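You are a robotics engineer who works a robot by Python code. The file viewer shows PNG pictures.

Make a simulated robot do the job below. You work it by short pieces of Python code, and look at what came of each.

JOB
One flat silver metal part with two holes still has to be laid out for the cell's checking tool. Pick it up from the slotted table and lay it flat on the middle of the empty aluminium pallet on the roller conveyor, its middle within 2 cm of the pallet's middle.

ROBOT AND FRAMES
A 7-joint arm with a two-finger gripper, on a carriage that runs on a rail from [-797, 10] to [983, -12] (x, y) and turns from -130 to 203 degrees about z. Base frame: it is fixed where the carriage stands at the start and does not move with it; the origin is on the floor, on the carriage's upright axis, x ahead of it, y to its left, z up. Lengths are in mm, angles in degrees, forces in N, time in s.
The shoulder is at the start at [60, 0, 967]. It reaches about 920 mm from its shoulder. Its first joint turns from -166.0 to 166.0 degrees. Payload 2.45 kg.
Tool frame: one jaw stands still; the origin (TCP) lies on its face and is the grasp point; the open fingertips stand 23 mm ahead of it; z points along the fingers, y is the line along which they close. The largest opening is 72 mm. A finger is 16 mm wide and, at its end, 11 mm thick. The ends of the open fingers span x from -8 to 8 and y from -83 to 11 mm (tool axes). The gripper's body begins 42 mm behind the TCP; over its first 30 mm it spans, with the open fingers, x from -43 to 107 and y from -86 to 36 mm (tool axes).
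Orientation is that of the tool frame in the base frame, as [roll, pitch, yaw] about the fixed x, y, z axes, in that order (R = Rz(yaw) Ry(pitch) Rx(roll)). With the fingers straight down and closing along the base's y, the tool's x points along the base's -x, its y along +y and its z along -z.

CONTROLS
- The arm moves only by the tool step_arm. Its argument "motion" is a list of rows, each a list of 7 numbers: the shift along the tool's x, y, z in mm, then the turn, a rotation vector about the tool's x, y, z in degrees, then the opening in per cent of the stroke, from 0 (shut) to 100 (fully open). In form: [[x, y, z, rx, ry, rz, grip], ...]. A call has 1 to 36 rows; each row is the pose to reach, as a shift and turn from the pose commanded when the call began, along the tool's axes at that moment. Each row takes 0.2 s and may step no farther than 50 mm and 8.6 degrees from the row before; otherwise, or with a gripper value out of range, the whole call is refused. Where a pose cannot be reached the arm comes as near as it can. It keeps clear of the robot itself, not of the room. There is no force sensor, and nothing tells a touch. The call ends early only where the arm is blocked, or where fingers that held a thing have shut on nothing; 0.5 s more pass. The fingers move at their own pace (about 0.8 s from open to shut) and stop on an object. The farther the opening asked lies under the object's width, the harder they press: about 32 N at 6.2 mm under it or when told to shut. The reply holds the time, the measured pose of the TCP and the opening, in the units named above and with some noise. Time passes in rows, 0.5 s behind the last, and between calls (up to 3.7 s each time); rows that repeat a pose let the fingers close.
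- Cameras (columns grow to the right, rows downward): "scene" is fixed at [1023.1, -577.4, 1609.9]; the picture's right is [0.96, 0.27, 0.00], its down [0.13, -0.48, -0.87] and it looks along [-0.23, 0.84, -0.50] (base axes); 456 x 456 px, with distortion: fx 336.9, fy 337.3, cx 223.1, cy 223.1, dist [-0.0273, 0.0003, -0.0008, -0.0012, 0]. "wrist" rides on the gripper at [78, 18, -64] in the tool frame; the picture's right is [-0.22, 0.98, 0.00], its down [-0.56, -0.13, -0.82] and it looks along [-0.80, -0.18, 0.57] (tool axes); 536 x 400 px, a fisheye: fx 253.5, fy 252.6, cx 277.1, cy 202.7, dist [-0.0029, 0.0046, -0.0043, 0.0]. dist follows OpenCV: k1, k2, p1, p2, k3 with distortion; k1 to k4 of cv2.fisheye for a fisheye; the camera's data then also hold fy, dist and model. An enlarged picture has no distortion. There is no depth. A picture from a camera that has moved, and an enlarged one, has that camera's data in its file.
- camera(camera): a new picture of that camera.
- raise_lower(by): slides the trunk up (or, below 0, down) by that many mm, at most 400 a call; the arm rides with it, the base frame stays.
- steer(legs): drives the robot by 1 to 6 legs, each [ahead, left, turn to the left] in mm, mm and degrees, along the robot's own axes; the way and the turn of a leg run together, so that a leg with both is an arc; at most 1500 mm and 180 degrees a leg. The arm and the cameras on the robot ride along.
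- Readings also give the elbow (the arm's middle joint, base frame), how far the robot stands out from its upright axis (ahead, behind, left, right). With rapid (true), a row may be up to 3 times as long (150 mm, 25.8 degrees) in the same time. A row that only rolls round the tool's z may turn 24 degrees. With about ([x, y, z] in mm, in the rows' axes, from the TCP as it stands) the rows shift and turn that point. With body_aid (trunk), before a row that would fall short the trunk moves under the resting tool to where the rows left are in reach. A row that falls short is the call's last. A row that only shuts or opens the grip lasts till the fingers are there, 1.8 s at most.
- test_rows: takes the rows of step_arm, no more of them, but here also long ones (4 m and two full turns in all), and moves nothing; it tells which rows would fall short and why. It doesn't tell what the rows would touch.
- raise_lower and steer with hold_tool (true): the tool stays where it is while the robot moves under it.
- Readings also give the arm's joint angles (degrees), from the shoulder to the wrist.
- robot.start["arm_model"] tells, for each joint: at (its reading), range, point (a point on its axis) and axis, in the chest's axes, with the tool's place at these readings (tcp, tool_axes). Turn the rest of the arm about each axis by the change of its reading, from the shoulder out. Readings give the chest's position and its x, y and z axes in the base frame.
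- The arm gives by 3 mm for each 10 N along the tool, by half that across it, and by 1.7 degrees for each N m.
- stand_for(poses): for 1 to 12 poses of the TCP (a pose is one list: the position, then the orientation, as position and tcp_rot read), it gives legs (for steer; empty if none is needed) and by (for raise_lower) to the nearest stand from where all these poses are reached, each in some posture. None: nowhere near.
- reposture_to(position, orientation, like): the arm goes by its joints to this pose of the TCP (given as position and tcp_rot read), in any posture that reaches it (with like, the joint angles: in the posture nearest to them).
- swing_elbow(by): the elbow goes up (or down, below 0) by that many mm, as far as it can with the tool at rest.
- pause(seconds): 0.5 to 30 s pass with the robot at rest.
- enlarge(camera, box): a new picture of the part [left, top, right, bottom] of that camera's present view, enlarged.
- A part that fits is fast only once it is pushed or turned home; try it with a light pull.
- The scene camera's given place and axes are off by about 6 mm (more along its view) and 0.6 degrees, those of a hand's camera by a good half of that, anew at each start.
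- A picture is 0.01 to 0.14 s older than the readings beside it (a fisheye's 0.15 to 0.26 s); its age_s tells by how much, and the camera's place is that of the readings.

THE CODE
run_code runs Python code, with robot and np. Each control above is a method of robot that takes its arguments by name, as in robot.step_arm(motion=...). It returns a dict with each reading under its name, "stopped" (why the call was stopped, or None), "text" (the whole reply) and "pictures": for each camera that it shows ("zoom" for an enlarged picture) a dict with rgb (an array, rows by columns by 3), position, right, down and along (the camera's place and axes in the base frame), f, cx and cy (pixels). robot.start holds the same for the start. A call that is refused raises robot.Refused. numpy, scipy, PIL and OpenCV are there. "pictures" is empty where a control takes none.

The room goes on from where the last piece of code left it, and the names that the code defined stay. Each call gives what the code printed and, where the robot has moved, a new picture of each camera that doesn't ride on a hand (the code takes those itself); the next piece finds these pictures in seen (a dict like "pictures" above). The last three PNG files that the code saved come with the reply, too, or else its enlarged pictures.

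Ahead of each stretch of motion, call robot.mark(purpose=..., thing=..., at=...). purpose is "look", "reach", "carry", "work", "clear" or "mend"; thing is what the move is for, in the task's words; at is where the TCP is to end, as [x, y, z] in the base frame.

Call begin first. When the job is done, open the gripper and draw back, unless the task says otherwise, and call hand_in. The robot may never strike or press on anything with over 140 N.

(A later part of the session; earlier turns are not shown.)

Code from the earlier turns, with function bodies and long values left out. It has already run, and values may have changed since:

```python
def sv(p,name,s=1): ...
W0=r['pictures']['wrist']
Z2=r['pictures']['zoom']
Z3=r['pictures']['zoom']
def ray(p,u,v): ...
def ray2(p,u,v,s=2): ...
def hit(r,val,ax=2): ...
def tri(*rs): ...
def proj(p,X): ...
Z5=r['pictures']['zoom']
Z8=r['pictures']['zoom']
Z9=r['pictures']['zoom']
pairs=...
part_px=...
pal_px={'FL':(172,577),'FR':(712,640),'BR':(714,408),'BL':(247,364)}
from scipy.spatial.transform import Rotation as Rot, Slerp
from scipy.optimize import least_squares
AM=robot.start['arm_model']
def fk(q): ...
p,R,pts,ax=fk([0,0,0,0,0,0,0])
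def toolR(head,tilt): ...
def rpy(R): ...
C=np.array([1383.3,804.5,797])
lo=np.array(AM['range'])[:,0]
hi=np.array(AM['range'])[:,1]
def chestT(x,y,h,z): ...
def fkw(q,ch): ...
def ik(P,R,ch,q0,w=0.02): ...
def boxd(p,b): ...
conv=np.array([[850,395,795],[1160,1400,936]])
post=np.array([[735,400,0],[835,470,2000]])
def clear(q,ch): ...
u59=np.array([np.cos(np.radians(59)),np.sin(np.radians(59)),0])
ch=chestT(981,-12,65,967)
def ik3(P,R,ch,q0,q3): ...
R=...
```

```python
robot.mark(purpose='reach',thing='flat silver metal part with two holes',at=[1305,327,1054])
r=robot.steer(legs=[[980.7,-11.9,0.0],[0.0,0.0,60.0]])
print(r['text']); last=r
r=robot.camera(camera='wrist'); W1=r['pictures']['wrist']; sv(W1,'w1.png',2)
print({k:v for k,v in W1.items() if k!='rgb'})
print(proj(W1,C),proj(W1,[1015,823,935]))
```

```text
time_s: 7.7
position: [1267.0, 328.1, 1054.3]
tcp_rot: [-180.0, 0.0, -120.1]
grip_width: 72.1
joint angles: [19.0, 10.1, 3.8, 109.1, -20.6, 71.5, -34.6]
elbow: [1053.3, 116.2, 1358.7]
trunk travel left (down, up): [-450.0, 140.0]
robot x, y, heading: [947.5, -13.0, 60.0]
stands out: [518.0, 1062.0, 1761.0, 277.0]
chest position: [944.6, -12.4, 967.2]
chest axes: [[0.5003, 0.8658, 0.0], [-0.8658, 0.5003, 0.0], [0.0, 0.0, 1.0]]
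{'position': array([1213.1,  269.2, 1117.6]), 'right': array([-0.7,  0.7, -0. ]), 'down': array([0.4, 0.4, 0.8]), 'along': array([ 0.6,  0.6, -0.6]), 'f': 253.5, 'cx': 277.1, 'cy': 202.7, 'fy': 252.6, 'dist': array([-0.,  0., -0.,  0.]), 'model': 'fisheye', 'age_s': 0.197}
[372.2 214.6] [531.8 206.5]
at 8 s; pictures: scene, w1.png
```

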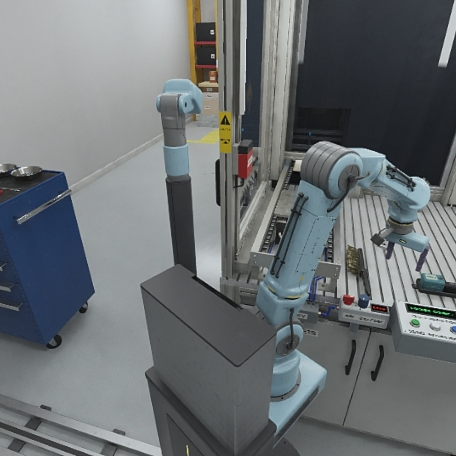

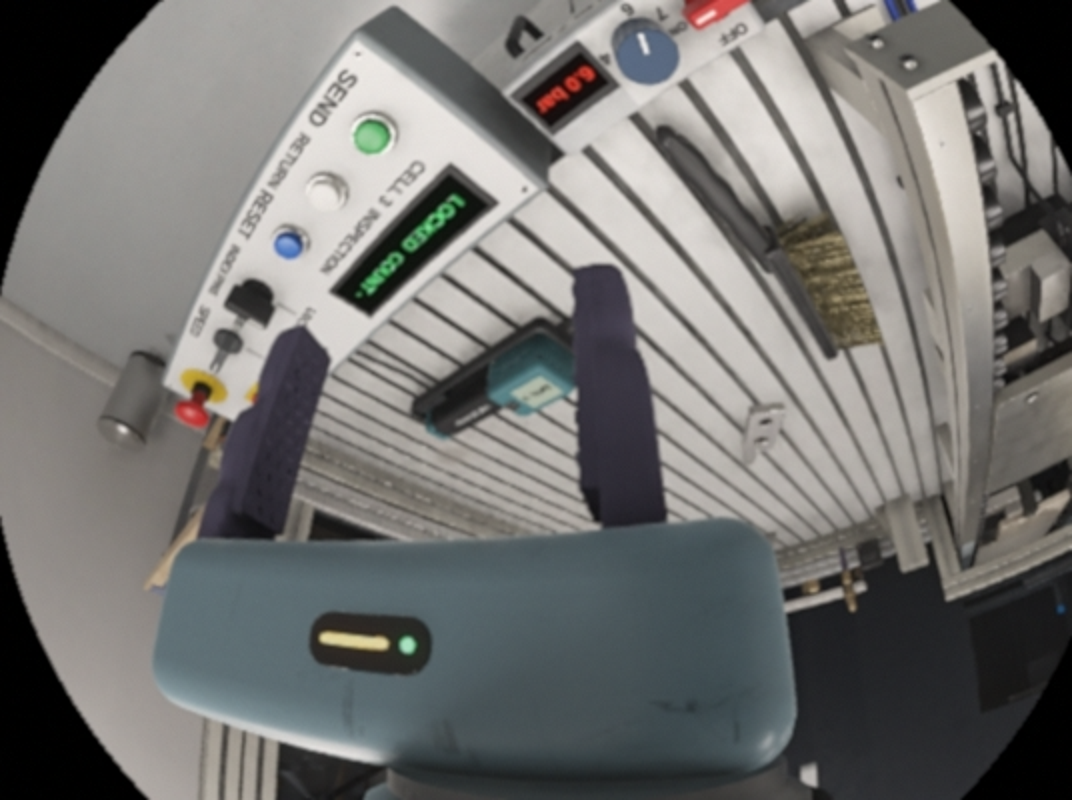

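```python
r=robot.enlarge(camera='wrist',box=[355,187,409,241]); Z10=r['pictures']['zoom']; sv(Z10,'z10.png',2)
r=robot.enlarge(camera='wrist',box=[385,0,500,115]); Z11=r['pictures']['zoom']; sv(Z11,'z11.png',2)
r=robot.enlarge(camera='wrist',box=[470,170,535,255]); Z12=r['pictures']['zoom']; sv(Z12,'z12.png',2)
for z in (Z10,Z11,Z12): print({k:v for k,v in z.items() if k!='rgb'})
```

```text
{'position': array([1213.1,  269.2, 1117.6]), 'right': array([-0.7,  0.7, -0. ]), 'down': array([0.4, 0.4, 0.8]), 'along': array([ 0.6,  0.6, -0.6]), 'f': 1999.5, 'cx': -627.9, 'cy': 167.8, 'age_s': 0.197}
{'position': array([1213.1,  269.2, 1117.6]), 'right': array([-0.7,  0.7, -0. ]), 'down': array([0.4, 0.4, 0.8]), 'along': array([ 0.6,  0.6, -0.6]), 'f': 305.0, 'cx': -118.3, 'cy': 653.9, 'age_s': 0.197}
{'position': array([1213.1,  269.2, 1117.6]), 'right': array([-0.7,  0.7, -0. ]), 'down': array([0.4, 0.4, 0.8]), 'along': array([ 0.6,  0.6, -0.6]), 'f': 743.2, 'cx': -709.3, 'cy': 219.2, 'age_s': 0.197}
at 8 s; pictures: z10.png, z11.png, z12.png
```

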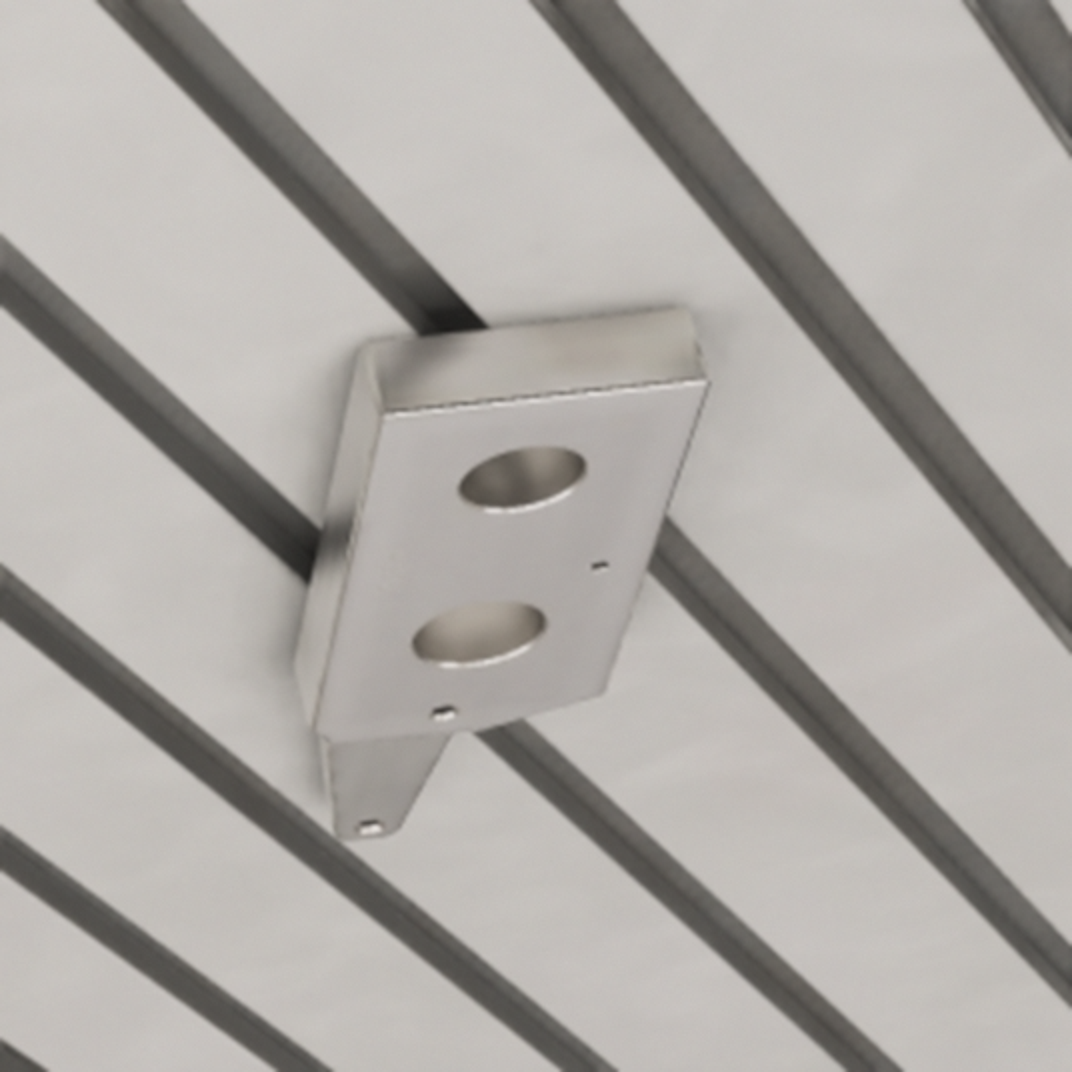

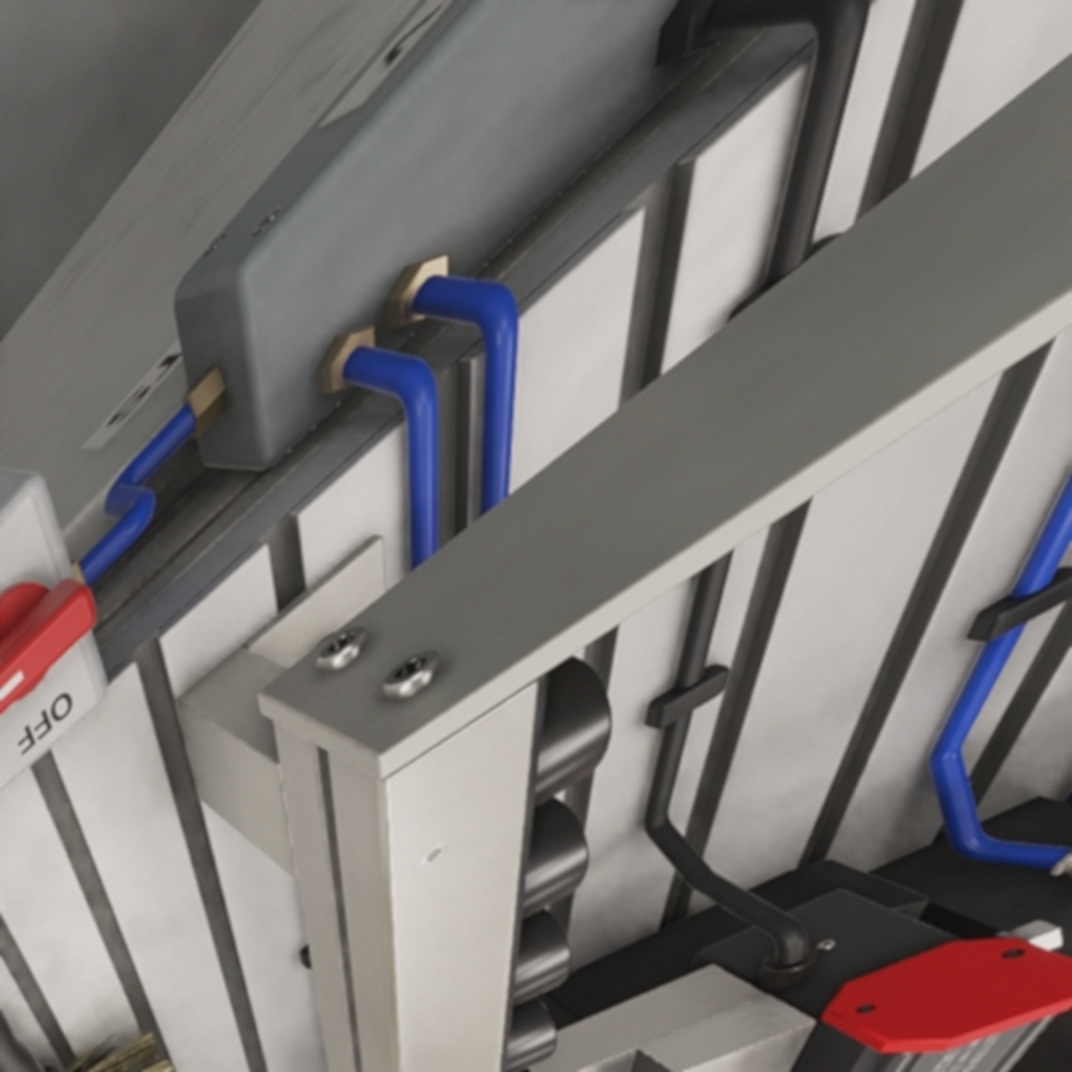

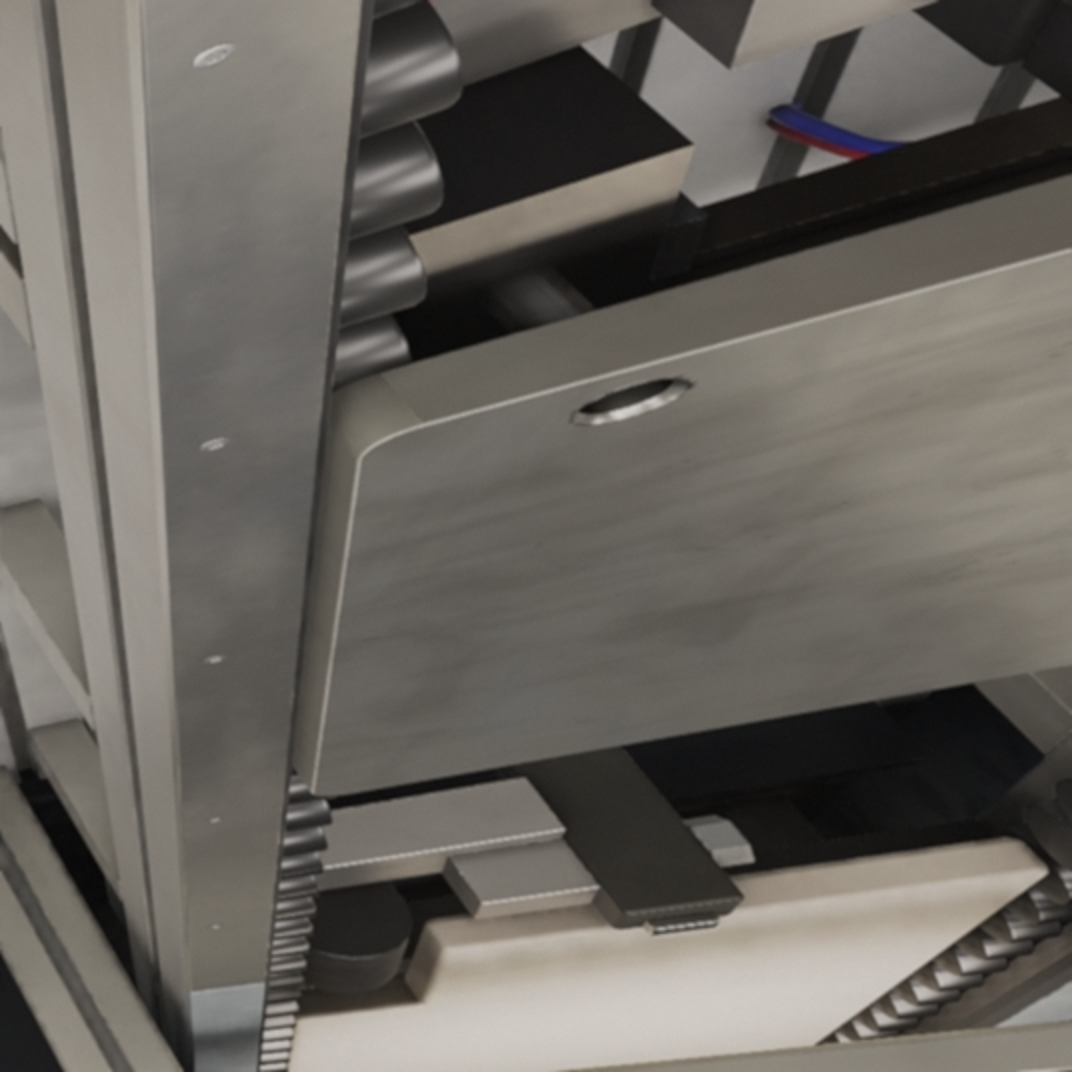

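```python
OBS=[] # (name, view, pic, u, v)
def add(view,pic,d):
    for k,(u,v) in d.items(): OBS.append((k,view,pic,u,v))
add('S',Z8,{k:v[0] for k,v in pairs.items()}); add('W0',Z9,{k:v[1] for k,v in pairs.items()})
add('S',Z2,{k:part_px[k] for k in ['A','B','D','h1','h2','s1','s2','s3','C']}); add('S',Z2,{'Abot':(272,514),'Bbot':(444,582)})
add('W1',Z10,{'A':(709,378),'B':(384,413),'D':(605,695),'C':(314,727),'h1':(522,478),'h2':(479,633),'s1':(599,567),'s2':(443,713),'s3':(369,827),'Abot':(688,307),'Bbot':(366,342)})
add('W1',Z11,{'boltRU':(407,675),'boltRD':(338,648),'plateTR':(381,756),'legR':(177,702),'vRU':(266,222),'stopR':(865,1008),'stopL':(1013,954),'stopS':(826,944),'rail0':(433,854)})
add('S',Z3,{'stopR':(439,768),'stopL':(375,760),'stopS':(400,826),'palhole':(623,614),'rail2':(757,823),'rail3':(755,664),'rail4':(754,536),'rail5':(753,408),'rail6':(752,300)})
add('W1',Z12,{'palhole':(632,401),'rail2':(213,55),'rail3':(214,443),'rail4':(214,659),'rail5':(214,820),'rail6':(215,927)})
def camR(p): return np.column_stack([p['right'],p['down'],p['along']])
def BA(extra=None,verbose=True):
    names=sorted({o[0] for o in OBS if len({x[1] for x in OBS if x[0]==o[0]})>1})
    views=sorted({o[1] for o in OBS if o[1]!='S'})
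    obs=[o for o in OBS if o[0] in names]
    rays=[ray2(o[2],o[3],o[4]) for o in obs]
    X0=np.array([tri(*[r for r,o in zip(rays,obs) if o[0]==n])[0] for n in names])
    nv=len(views)
    def corr(x,view,pic,r):
        o,d=r
        if view=='S': return o+x[0:3],Rot.from_rotvec(np.radians(x[3:6])).apply(d)
        Rc=camR(pic);i=12+6*views.index(view) if view in views else None
        e=x[i:i+6] if i else np.zeros(6)
        return o+Rc@x[6:9]+e[:3],Rot.from_rotvec(np.radians(Rc@x[9:12]+e[3:])).apply(d)
    def f(x):
        X=x[12+6*nv:].reshape(-1,3);res=[x[0:3]/5,x[3:6]/.45,x[6:9]/2.5,x[9:12]/.25]
        for i in range(nv): res+= [x[12+6*i:15+6*i]/.6,x[15+6*i:18+6*i]/.06]
        for r,o in zip(rays,obs):
            oo,d=corr(x,o[1],o[2],r);v=X[names.index(o[0])]-oo;L=np.linalg.norm(v)
            res.append(np.cross(v,d)/np.hypot(0.35,L*0.0005))
        if extra: res.append(extra(dict(zip(names,X)),lambda v,p,u,w:corr(x,v,p,ray2(p,u,w))))
        return np.concatenate(res)
    s=least_squares(f,np.r_[np.zeros(12+6*nv),X0.ravel()],loss='soft_l1',f_scale=2)
    x=s.x;X=x[12+6*nv:].reshape(-1,3);sd=np.sqrt(np.diag(np.linalg.inv(s.jac.T@s.jac)))
    if verbose:
        print('cost',s.cost,len(s.fun));print('scene',x[:3],x[3:6].round(2).tolist(),'wrist',x[6:9],x[9:12].round(2).tolist())
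        for n,p,e in zip(names,X,sd[12+6*nv:].reshape(-1,3)): print(n,p,e)
    return dict(zip(names,X)),(lambda v,p,u,w:corr(x,v,p,ray2(p,u,w)))
PT,cray=BA()
for k,v in pal_px.items(): print(k,hit(cray('S',Z3,*v),PT['palhole'][2]))
```

```text
cost 18.836616431220115 255
scene [-2.1  4.7 -8.1] [0.46, 0.62, 0.16] wrist [-3.2  1.5 -0.7] [-0.18, -0.26, -0.36]
A [1324.5  774.1  813. ] [11.8 52.8 31.9]
Abot [1321.2  759.5  810.4] [ 7.7 33.4 21. ]
B [1357.5  742.6  819.6] [ 6.8 21.6 13.7]
Bbot [1361.1  754.9  800.1] [ 6.2 19.2 12.6]
C [1404.5  825.2  815.5] [ 6.4 17.6  9.9]
D [1365.   834.9  820.8] [ 9.2 34.  18.2]
boltLD [857.3 385.2 898.4] [1.9 1.8 3. ]
boltLU [857.3 386.  926.2] [1.9 1.8 3. ]
boltRD [1133.   384.9  897.4] [2.2 2.1 3. ]
boltRU [1132.8  385.1  925.6] [2.2 2.1 3. ]
clip [1008.9  429.5  811.3] [2.2 2.  3.2]
footboltL [892.  427.7 817.9] [2.  1.8 3.2]
footboltR [1104.3  429.4  816.5] [2.3 2.2 3.2]
h1 [1345.8  753.5  829.8] [11.9 44.1 26.2]
h2 [1371.9  807.2  819.7] [ 9.  30.4 17.1]
legL [844.2 411.  808. ] [2.  1.9 3.2]
legR [1144.3  409.8  807.7] [2.3 2.1 3.2]
palhole [1082.1  704.1  946.2] [2.2 3.4 3.3]
plateTL [841.7 390.3 941.4] [1.9 1.8 2.9]
plateTR [1144.6  387.9  941.8] [2.2 2.1 2.9]
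rail2 [1138.2  542.3  942.5] [2.2 3.1 3.3]
rail3 [1139.5  679.8  941.9] [2.2 3.9 3.3]
rail4 [1141.2  810.2  942. ] [2.3 4.6 3.4]
rail5 [1143.   963.2  941.9] [2.5 5.5 3.6]
rail6 [1144.4 1114.7  941.6] [2.7 6.4 3.8]
s1 [1344.4  772.   835.7] [16.5 64.7 36.4]
s2 [1383.8  820.3  823. ] [ 7.3 23.  12.7]
s3 [1410.6  857.   818.2] [ 6.2 17.2  9.3]
stopL [983.6 612.3 907.8] [2.1 2.4 3.3]
stopR [1011.2  611.7  907.8] [2.1 2.5 3.3]
stopS [997.6 617.2 872.3] [2.2 2.5 3.4]
tablecorner [727.1 391.1 801.5] [1.9 2.  3.2]
vLD [903.1 339.3 721.7] [2.2 2.  3.2]
vLU [903.1 339.4 757. ] [2.1 1.9 3.2]
vRD [1086.9  338.2  721.4] [2.4 2.2 3.3]
vRU [1086.6  338.4  756.6] [2.3 2.  3.2]
FL [880.4 688.3 946.2]
FR [1120.7  689.6  946.2]
BR [1122.5  947.2  946.2]
BL [883.4 942.8 946.2]
at 8 s; pictures: none, as the robot has not moved
```

```python
for k in ['A','B','C','D','tip1','tip2','h1','h2']: print(k,hit(cray('S',Z2,*part_px[k]),817))
ch=chestT(945.5,-12.4,60,967.3)
q0=np.array(last['joint angles']);print(fkw(q0,ch)[0],last['position'])
C=np.array([1363,795,807.])
TILT=44
Rg=toolR(59,TILT)
Pg=C-Rg@np.array([-8,-21,23])
Ppre=Pg+np.array([0,0,60])-35*u59+Rg[:,1]*8
for q3 in (-25,-20,-15,-10):
    print(ik3(Pg,Rg,ch,np.array([0,70,0,40,10,25,170.]),q3),ik3(Ppre,Rg,ch,np.array([0,70,0,40,10,25,170.]),q3))
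qpre,e=ik3(Ppre,Rg,ch,np.array([0,70,0,40,10,25,170.]),-20)
def handpts(p,R):
    L=[[x,y,23] for x in(-8,8) for y in(-83,11)]+[[x,y,z] for x in(-43,107) for y in(-86,36) for z in(-42,-90)]
    return np.array(L)@R.T+p
for s in np.linspace(0,1,11):
    q=q0+(qpre-q0)*s;p,R,pts=fkw(q,ch);H=handpts(p,R)
    print(round(s,1),p,'minz',H[:,2].min().round(),'conv',boxd(H,conv).min().round(),np.array(clear(q,ch)))
print(Ppre,rpy(Rg))
```

```text
A [1322.8  767.4  817. ]
B [1358.6  747.   817. ]
C [1403.8  822.2  817. ]
D [1366.8  841.2  817. ]
tip1 [1409.3  864.   817. ]
tip2 [1416.5  860.   817. ]
h1 [1351.2  775.5  817. ]
h2 [1373.1  812.6  817. ]
[1269.4  326.3 1054. ] [1267.0, 328.1, 1054.3]
(array([ -9.4,  74.2, -25. ,  40.7,  29.3,  29.4, 157.7]), np.float64(4.059901807517452e-11)) (array([-11.8,  62.2, -25. ,  57.4,  36.8,  26. , 148.3]), np.float64(5.749069815306629e-12))
(array([ -8. ,  73.6, -20. ,  40.7,  21.8,  28.3, 161.7]), np.float64(1.6004749444367265e-12)) (array([ -9.8,  61.5, -20. ,  57.4,  28.8,  24.3, 153.8]), np.float64(1.2370160695474603e-12))
(array([ -6.5,  73.1, -15. ,  40.7,  13.8,  27.4, 166.1]), np.float64(4.718894750330199e-13)) (array([ -7.8,  60.9, -15. ,  57.4,  19.9,  22.9, 159.9]), np.float64(8.972801719275074e-13))
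(array([ -5. ,  72.8, -10. ,  40.7,   5.5,  26.7, 170.7]), np.float64(8.555607440950869e-13)) (array([ -5.6,  60.5, -10. ,  57.4,  10.3,  21.9, 166.7]), np.float64(3.564720523534787e-12))
0.0 [1269.4  326.3 1054. ] minz 1031.0 conv 152.0 [263.4 359.4]
0.1 [1293.2  369.2 1043.3] minz 1016.0 conv 148.0 [257.3 356. ]
0.2 [1315.4  412.3 1030.8] minz 997.0 conv 137.0 [254.5 349.9]
0.3 [1335.3  455.3 1016.5] minz 976.0 conv 125.0 [252.5 342.3]
0.4 [1352.4  498.2 1000.8] minz 954.0 conv 99.0 [248.6 333.7]
0.5 [1366.3  540.6  983.9] minz 931.0 conv 90.0 [242.5 324.2]
0.6 [1376.2  582.5  966. ] minz 911.0 conv 92.0 [233.9 313.8]
0.7 [1381.5  623.7  947.4] minz 893.0 conv 105.0 [222.4 302.6]
0.8 [1381.8  664.1  928.4] minz 880.0 conv 121.0 [207.7 290.7]
0.9 [1376.3  703.4  908.9] minz 871.0 conv 101.0 [185.7 278.1]
1.0 [1364.6  741.3  889.1] minz 867.0 conv 83.0 [151.7 264.9]
[1364.6  741.3  889.1] [180. -44.  59.]
at 8 s; pictures: none, as the robot has not moved
```

```python
robot.mark(purpose='reach',thing='flat silver metal part with two holes',at=[float(v) for v in Ppre])
r=robot.reposture_to(position=[float(v) for v in Ppre],orientation=[float(v) for v in rpy(Rg)],like=[float(v) for v in qpre])
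print(r['text']); last=r
r=robot.camera(camera='wrist'); W2=r['pictures']['wrist']; sv(W2,'w2.png',2)
print({k:v for k,v in W2.items() if k!='rgb'})
print(proj(W2,[1363,795,817]))
```

```text
time_s: 13.2
position: [1364.2, 740.6, 888.2]
tcp_rot: [180.0, -44.3, 59.2]
grip_width: 72.1
joint angles: [-10.2, 61.5, -21.0, 57.8, 31.4, 24.1, 151.7]
elbow: [1114.9, 385.5, 1130.3]
trunk travel left (down, up): [-450.0, 140.0]
robot x, y, heading: [947.5, -13.0, 60.0]
stands out: [891.0, 1062.0, 1761.0, 277.0]
chest position: [944.5, -12.2, 967.0]
chest axes: [[0.5003, 0.8658, -0.0002], [-0.8658, 0.5003, -0.0001], [0.0, 0.0002, 1.0]]
{'position': array([1384.3,  744.2,  988.2]), 'right': array([ 0.8, -0.6, -0.2]), 'down': array([-0.6, -0.8,  0.2]), 'along': array([-0.2, -0.1, -1. ]), 'f': 253.5, 'cx': 277.1, 'cy': 202.7, 'fy': 252.6, 'dist': array([-0.,  0., -0.,  0.]), 'model': 'fisheye', 'age_s': 0.169}
[244.4 116.7]
at 13 s; pictures: scene, w2.png
```

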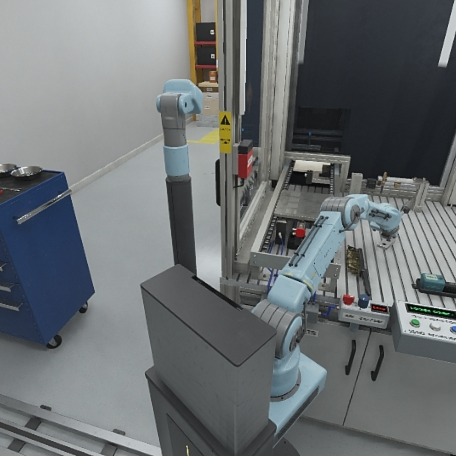

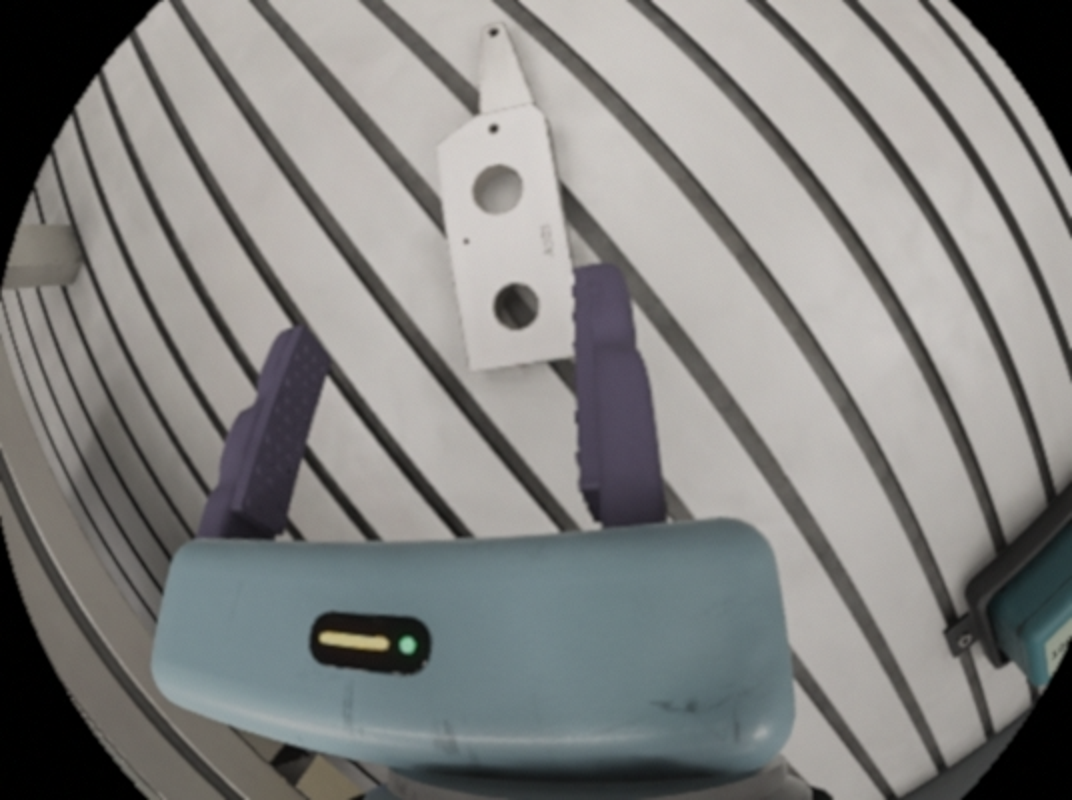

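```python
r=robot.enlarge(camera='wrist',box=[175,5,345,195]); Z13=r['pictures']['zoom']; sv(Z13,'z13.png',2)
r=robot.enlarge(camera='wrist',box=[95,90,345,290]); Z14=r['pictures']['zoom']; sv(Z14,'z14.png',2)
r=robot.enlarge(camera='scene',box=[300,170,420,290]); Z15=r['pictures']['zoom']; sv(Z15,'z15.png',2)
for z in (Z13,Z14): print({k:v for k,v in z.items() if k!='rgb'})
```

```text
{'position': array([1384.3,  744.2,  988.2]), 'right': array([ 0.8, -0.6, -0.2]), 'down': array([-0.6, -0.8,  0.2]), 'along': array([-0.2, -0.1, -1. ]), 'f': 511.2, 'cx': 319.6, 'cy': 551.3, 'age_s': 0.169}
{'position': array([1384.3,  744.2,  988.2]), 'right': array([ 0.8, -0.6, -0.2]), 'down': array([-0.6, -0.8,  0.2]), 'along': array([-0.2, -0.1, -1. ]), 'f': 426.7, 'cx': 409.8, 'cy': 300.2, 'age_s': 0.169}
at 13 s; pictures: z13.png, z14.png, z15.png
```

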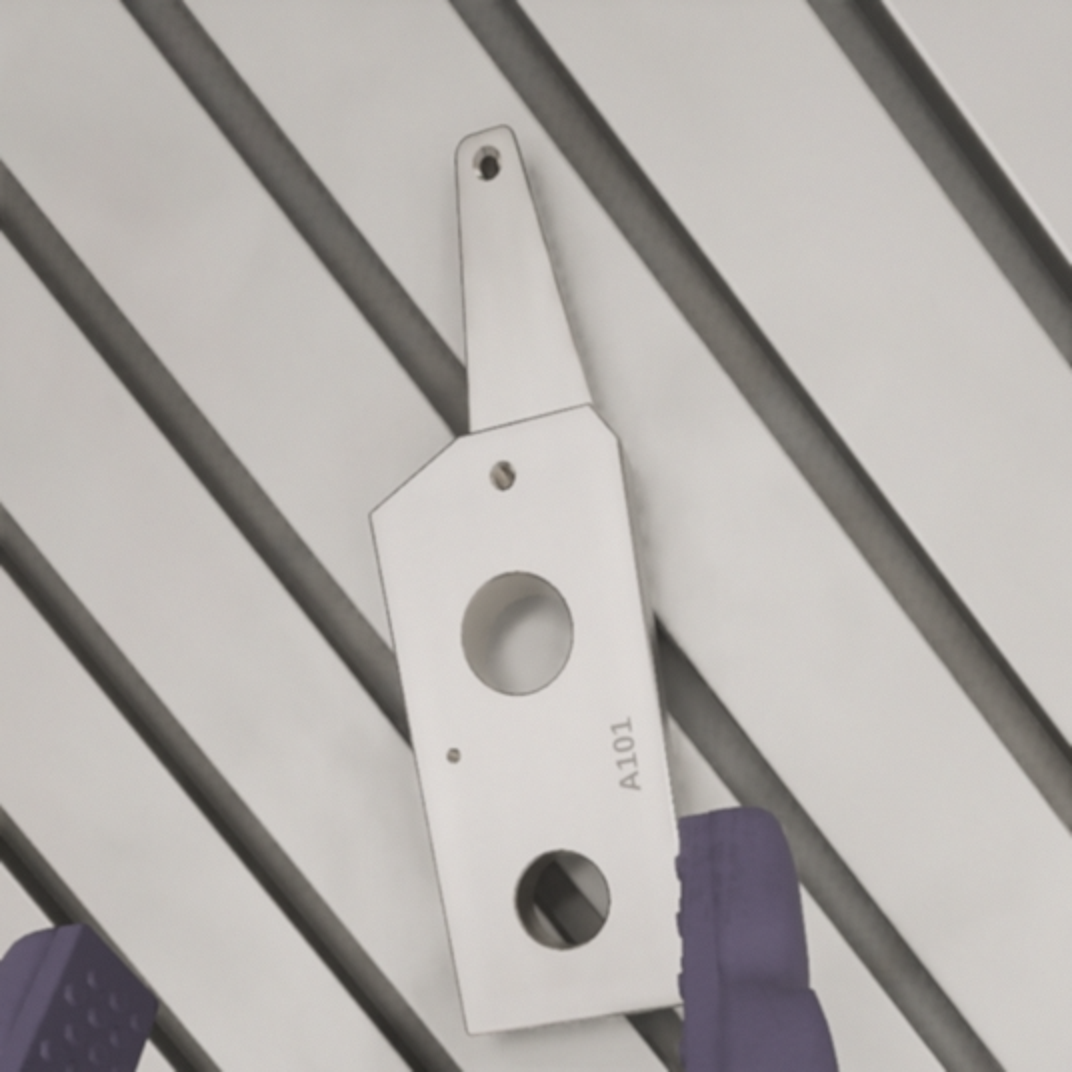

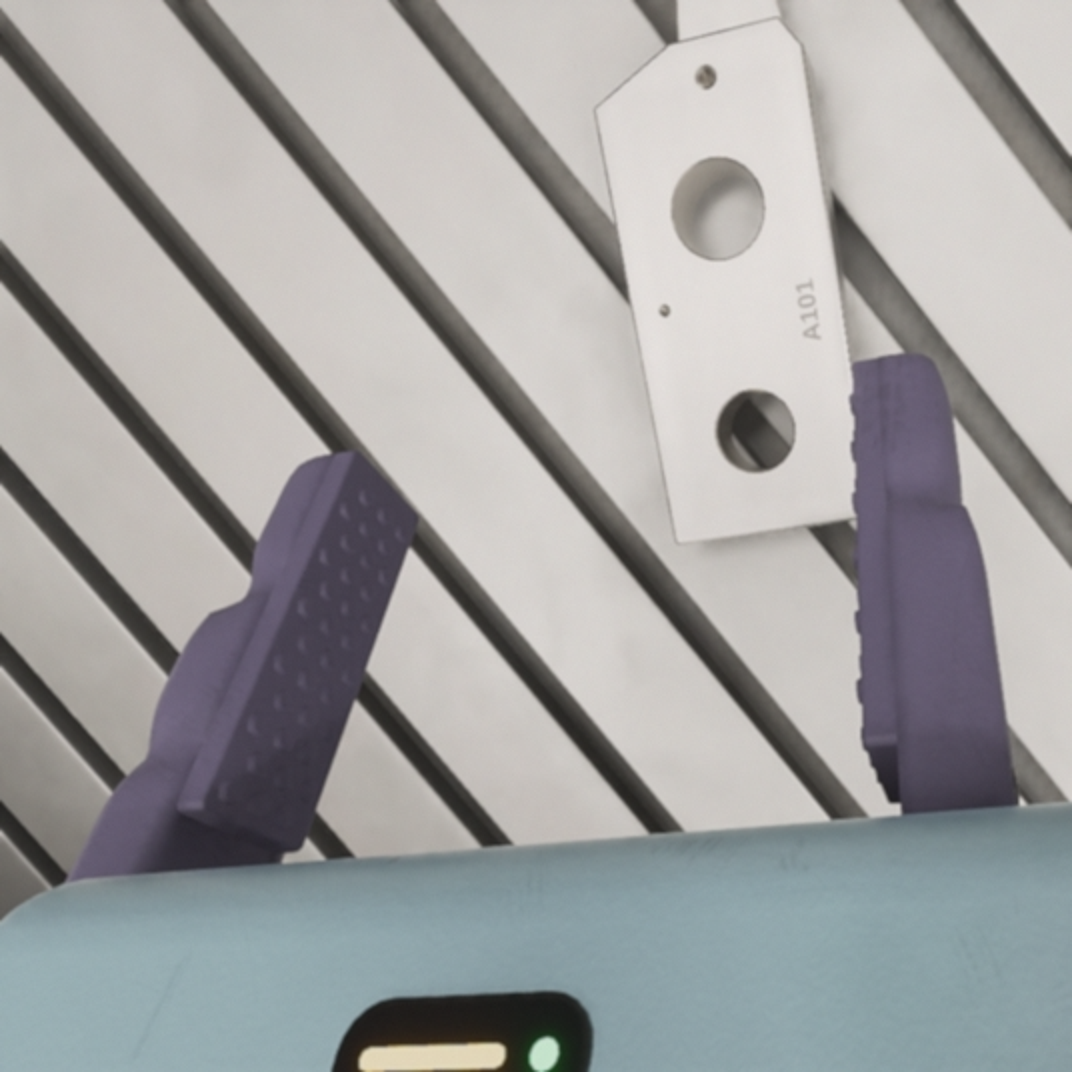

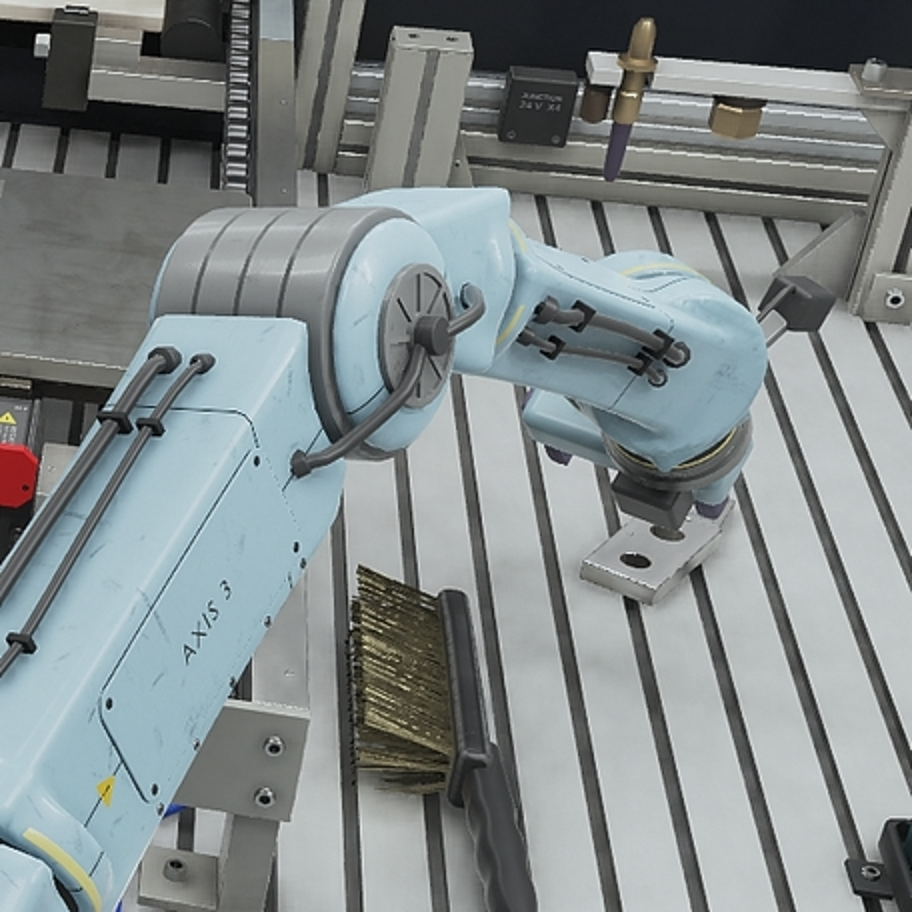

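```python
add('W2',Z13,{'A':(469,1033),'D':(370,514),'C':(617,437),'h1':(562.5,899),'h2':(517,633),'s1':(453,755),'s2':(502,475),'s3':(486,162)})
def pose(r): return np.array(r['position'],float),Rot.from_euler('xyz',r['tcp_rot'],degrees=True).as_matrix()
P2,R2=pose(last)
print('cam in tool',R2.T@(W2['position']-P2),(R2.T@camR(W2)).round(4).tolist())
P0_,R0_=pose(robot.start);print(R0_.T@(W0['position']-P0_),(R0_.T@camR(W0)).round(4).tolist())
FT=[((8,-72.1,23),(354,451)),((-8,-72.1,23),(418,516)),((8,0,23),(853,363))]
for X,uv in FT: print(proj(Z14,P2+R2@np.array(X))*2+.5,uv)
def extra(X,cr):
    res=[]
    for T,uv in FT:
        o,d=cr('W2',Z14,*uv);res+=list(np.cross(P2+R2@np.array(T)-o,d)/1.5)
    zs=np.array([X[k][2] for k in ['A','B','C','D','h1','h2','s1','s2']]);res+=list((zs-zs.mean())/.3)
    res+=list((X['A']-X['Abot'])[:2]/.5)+list((X['B']-X['Bbot'])[:2]/.5)
    zs=np.array([X[k][2] for k in ['rail2','rail3','rail4','rail5','rail6','plateTL','plateTR']]);res+=list((zs-zs.mean())/.5)
    return np.array(res)
PT,cray=BA()
PT,cray=BA(extra)
```

```text
cam in tool [ 79.4  15.4 -62.2] [[-0.2185, -0.5579, -0.8007], [0.9758, -0.1276, -0.1775], [-0.0031, -0.8201, 0.5723]]
[ 78.9  19.1 -63.4] [[-0.217, -0.5595, -0.7999], [0.9762, -0.1237, -0.1782], [0.0008, -0.8195, 0.5731]]
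[327.9 468.3] (354, 451)
[397.1 537.7] (418, 516)
[822.4 380.5] (853, 363)
cost 19.478738407592882 285
scene [-2.6  4.8 -8.5] [0.46, 0.65, 0.13] wrist [-3.2  0.8 -0.9] [-0.15, -0.27, -0.31]
A [1322.   763.9  818.2] [0.8 1.6 3. ]
Abot [1320.3  756.6  811.4] [ 7.1 32.5 20.3]
B [1357.3  742.9  818.5] [ 6.2 21.2 13.5]
Bbot [1360.8  754.8  799.2] [ 5.6 19.  12.5]
C [1401.9  817.7  818.7] [1.2 2.3 3.3]
D [1365.3  836.8  818.9] [1.  2.5 3.3]
boltLD [856.9 385.1 898.1] [1.4 1.3 2.7]
boltLU [856.9 385.8 926. ] [1.4 1.3 2.7]
boltRD [1132.5  384.5  897.1] [1.  1.2 2.7]
boltRU [1132.4  384.7  925.3] [1.  1.3 2.7]
clip [1008.4  429.2  811.1] [1.2 1.4 2.9]
footboltL [891.6 427.5 817.7] [1.3 1.4 2.8]
footboltR [1103.9  429.   816.2] [1.2 1.5 2.9]
h1 [1350.1  770.6  818.7] [0.9 1.7 3. ]
h2 [1371.7  807.2  818.8] [1.  2.1 3.2]
legL [843.8 410.9 807.8] [1.3 1.5 2.8]
legR [1143.8  409.4  807.5] [1.  1.3 2.9]
palhole [1081.8  703.4  945.9] [1.1 3.1 3. ]
plateTL [841.4 390.1 941.2] [1.4 1.3 2.7]
plateTR [1144.2  387.5  941.5] [1.  1.3 2.7]
rail2 [1137.9  541.8  942.2] [1.  2.8 3. ]
rail3 [1139.3  679.2  941.6] [0.9 3.7 3. ]
rail4 [1141.   809.4  941.7] [1.  4.4 3.1]
rail5 [1142.8  962.3  941.6] [1.1 5.3 3.2]
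rail6 [1144.4 1113.7  941.3] [1.3 6.2 3.4]
s1 [1351.2  800.2  819. ] [0.9 2.  3.1]
s2 [1385.1  825.9  819.1] [1.1 2.4 3.4]
s3 [1411.9  862.   814.7] [1.4 3.1 3.7]
stopL [983.3 611.8 907.7] [1.3 2.1 3. ]
stopR [1011.   611.1  907.6] [1.2 2.2 3. ]
stopS [997.3 616.7 872.2] [1.2 2.1 3.1]
tablecorner [726.8 391.  801.4] [1.4 1.7 2.9]
vLD [902.6 339.1 721.5] [1.4 1.4 2.8]
vLU [902.6 339.2 756.8] [1.4 1.3 2.8]
vRD [1086.3  337.9  721.1] [1.4 1.4 2.9]
vRU [1086.   338.   756.4] [1.1 1.1 2.8]
cost 21.33787907982097 313
scene [-2.2  5.7 -8. ] [0.42, 0.68, 0.14] wrist [-3.1  1.6 -0.8] [-0.1, -0.25, -0.33]
A [1321.7  762.9  819.1] [0.6 0.9 1.8]
Abot [1321.7  762.9  807.4] [0.6 1.  1.8]
B [1356.9  741.8  819.2] [0.7 1.3 1.8]
Bbot [1356.9  741.8  807.7] [0.7 1.4 2. ]
C [1401.4  816.7  819.2] [0.8 1.2 1.8]
D [1364.9  835.8  819.2] [0.7 1.3 1.8]
boltLD [857.  385.2 898.5] [1.2 1.3 2. ]
boltLU [857.1 385.9 926.3] [1.3 1.2 2. ]
boltRD [1132.6  384.8  897.3] [0.8 1.1 2. ]
boltRU [1132.4  385.   925.5] [0.9 1.1 2. ]
clip [1008.4  429.4  811.3] [1.1 1.3 2.2]
footboltL [891.7 427.7 818. ] [1.2 1.4 2.1]
footboltR [1103.9  429.2  816.4] [1.1 1.4 2.2]
h1 [1349.7  769.7  819.2] [0.6 0.9 1.8]
h2 [1371.3  806.2  819.2] [0.7 1.1 1.8]
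legL [843.9 411.  808.1] [1.2 1.4 2.1]
legR [1143.8  409.6  807.6] [0.8 1.1 2.2]
palhole [1081.9  703.7  946. ] [1.  3.  2.2]
plateTL [841.5 390.2 941.6] [1.3 1.2 1.9]
plateTR [1144.3  387.8  941.6] [0.9 1.1 1.9]
rail2 [1137.8  543.1  941.7] [0.8 1.8 2. ]
rail3 [1139.3  679.6  941.6] [0.8 2.2 2. ]
rail4 [1141.   809.9  941.6] [0.9 2.8 2. ]
rail5 [1142.8  962.1  941.6] [1.  3.5 2. ]
rail6 [1144.4 1112.2  941.5] [1.3 4.2 2. ]
s1 [1350.8  799.3  819.3] [0.6 1.1 1.8]
s2 [1384.7  825.1  819.3] [0.7 1.2 1.8]
s3 [1411.4  861.1  815.1] [0.9 1.9 2.2]
stopL [983.4 612.  907.8] [1.2 1.9 2.2]
stopR [1011.   611.4  907.8] [1.2 2.  2.2]
stopS [997.3 616.9 872.3] [1.2 2.  2.3]
tablecorner [726.9 391.1 801.8] [1.3 1.7 2.1]
vLD [902.6 339.3 721.8] [1.2 1.3 2.1]
vLU [902.6 339.4 757.2] [1.2 1.3 2.1]
vRD [1086.3  338.2  721.3] [1.2 1.3 2.2]
vRU [1086.   338.2  756.6] [0.9 0.9 2.1]
at 13 s; pictures: none, as the robot has not moved
```

```python
for i in range(4):
    r=robot.camera(camera='wrist');print(r.get('position'),r.get('tcp_rot'),r['pictures']['wrist']['position'])
HD=59.3
u=np.array([np.cos(np.radians(HD)),np.sin(np.radians(HD)),0]);rt=np.array([u[1],-u[0],0])
mAB=(PT['A']+PT['B'])/2
G=mAB+50*u;G[2]=809.7
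Rg=toolR(HD,44.3)
Pg=G-Rg@np.array([-8,-20.5-1.0,23])
def rows_from(P0,R0,path):
    return [[float(v) for v in np.r_[R0.T@(P-P0),Rot.from_matrix(R0.T@R).as_rotvec(degrees=True),g]] for P,R,g in path]
D=Pg-P2;lat=D@rt;print(Pg,D,lat)
ss=[.15,.38,.6,.78,.9,.97,1];ls=[.05,.15,.3,.45,.6,.85,1]
sl=Slerp([0,1],Rot.from_matrix([R2,Rg]))
path=[(P2+(D-lat*rt)*s+lat*rt*l,sl(s).as_matrix(),100-24*min(1,s/.78)) for s,l in zip(ss,ls)]
rows=rows_from(P2,R2,path);print(np.array(rows))
print(robot.test_rows(motion=rows)['text'])
```

```text
None None [1384.3  744.2  988.2]
None None [1384.3  744.2  988.2]
None None [1384.3  744.2  988.2]
None None [1384.3  744.2  988.2]
[1378.1  775.5  831.7] [ 13.9  34.9 -56.5] -5.882756811243214
[[ -1.9  -0.3   9.9   0.   -0.   -0.   95.4]
 [ -4.9  -0.9  25.2   0.   -0.   -0.   88.3]
 [ -7.7  -1.8  39.8   0.   -0.   -0.   81.5]
 [-10.1  -2.7  51.7   0.1  -0.   -0.1  76. ]
 [-11.6  -3.6  59.6   0.1  -0.   -0.1  76. ]
 [-12.5  -5.1  64.3   0.1  -0.   -0.1  76. ]
 [-12.9  -5.9  66.3   0.1  -0.   -0.1  76. ]]
every row is in reach
at 13 s; pictures: scene
```

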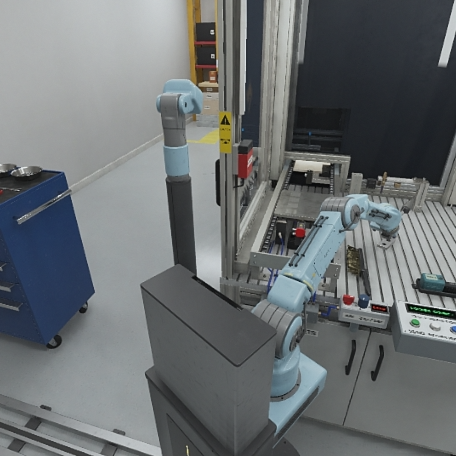

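```python
for T,uv in FT:
    o,d=cray('W2',Z14,*uv);X=P2+R2@np.array(T);Y=o+d*((X-o)@d);print(T,R2.T@(Y-P2))
print('part right edge in tool y',(R2.T@(PT['B']-P2))[1],(R2.T@(PT['C']-P2))[1])
```

```text
(8, -72.1, 23) [  8.4 -72.5  23. ]
(-8, -72.1, 23) [ -6.9 -72.6  23.6]
(8, 0, 23) [ 8.2  0.3 23.2]
part right edge in tool y -6.879711551731547 -7.001509315352219
at 13 s; pictures: none, as the robot has not moved
```

```python
robot.mark(purpose='reach',thing='flat silver metal part with two holes',at=[float(v) for v in Pg])
r=robot.step_arm(motion=rows);print(r['text']);last=r
P3,R3=pose(r)
r=robot.camera(camera='wrist'); W3=r['pictures']['wrist']; sv(W3,'w3.png',2)
print(R3.T@(W3['position']-P3))
r=robot.enlarge(camera='wrist',box=[130,0,350,270]); Z16=r['pictures']['zoom']; sv(Z16,'z16.png',2)
r=robot.enlarge(camera='scene',box=[300,170,420,290]); Z17=r['pictures']['zoom']; sv(Z17,'z17.png',2)
```

```text
time_s: 14.9
position: [1377.8, 775.6, 831.5]
tcp_rot: [-180.0, -44.0, 59.0]
grip_width: 54.8
joint angles: [-9.3, 74.3, -25.8, 39.9, 30.2, 30.3, 156.9]
elbow: [1131.6, 406.4, 1045.7]
joints allow a turn about the tool's z of: [20.0, -360.0]
trunk travel left (down, up): [-450.0, 140.0]
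robot x, y, heading: [947.5, -13.0, 60.0]
stands out: [928.0, 1062.0, 1761.0, 277.0]
chest position: [944.5, -12.5, 967.0]
chest axes: [[0.5003, 0.8659, 0.0002], [-0.8659, 0.5003, 0.0], [-0.0001, -0.0001, 1.0]]
[ 78.1  15.4 -62.7]
at 15 s; pictures: scene, w3.png, z16.png, z17.png
```

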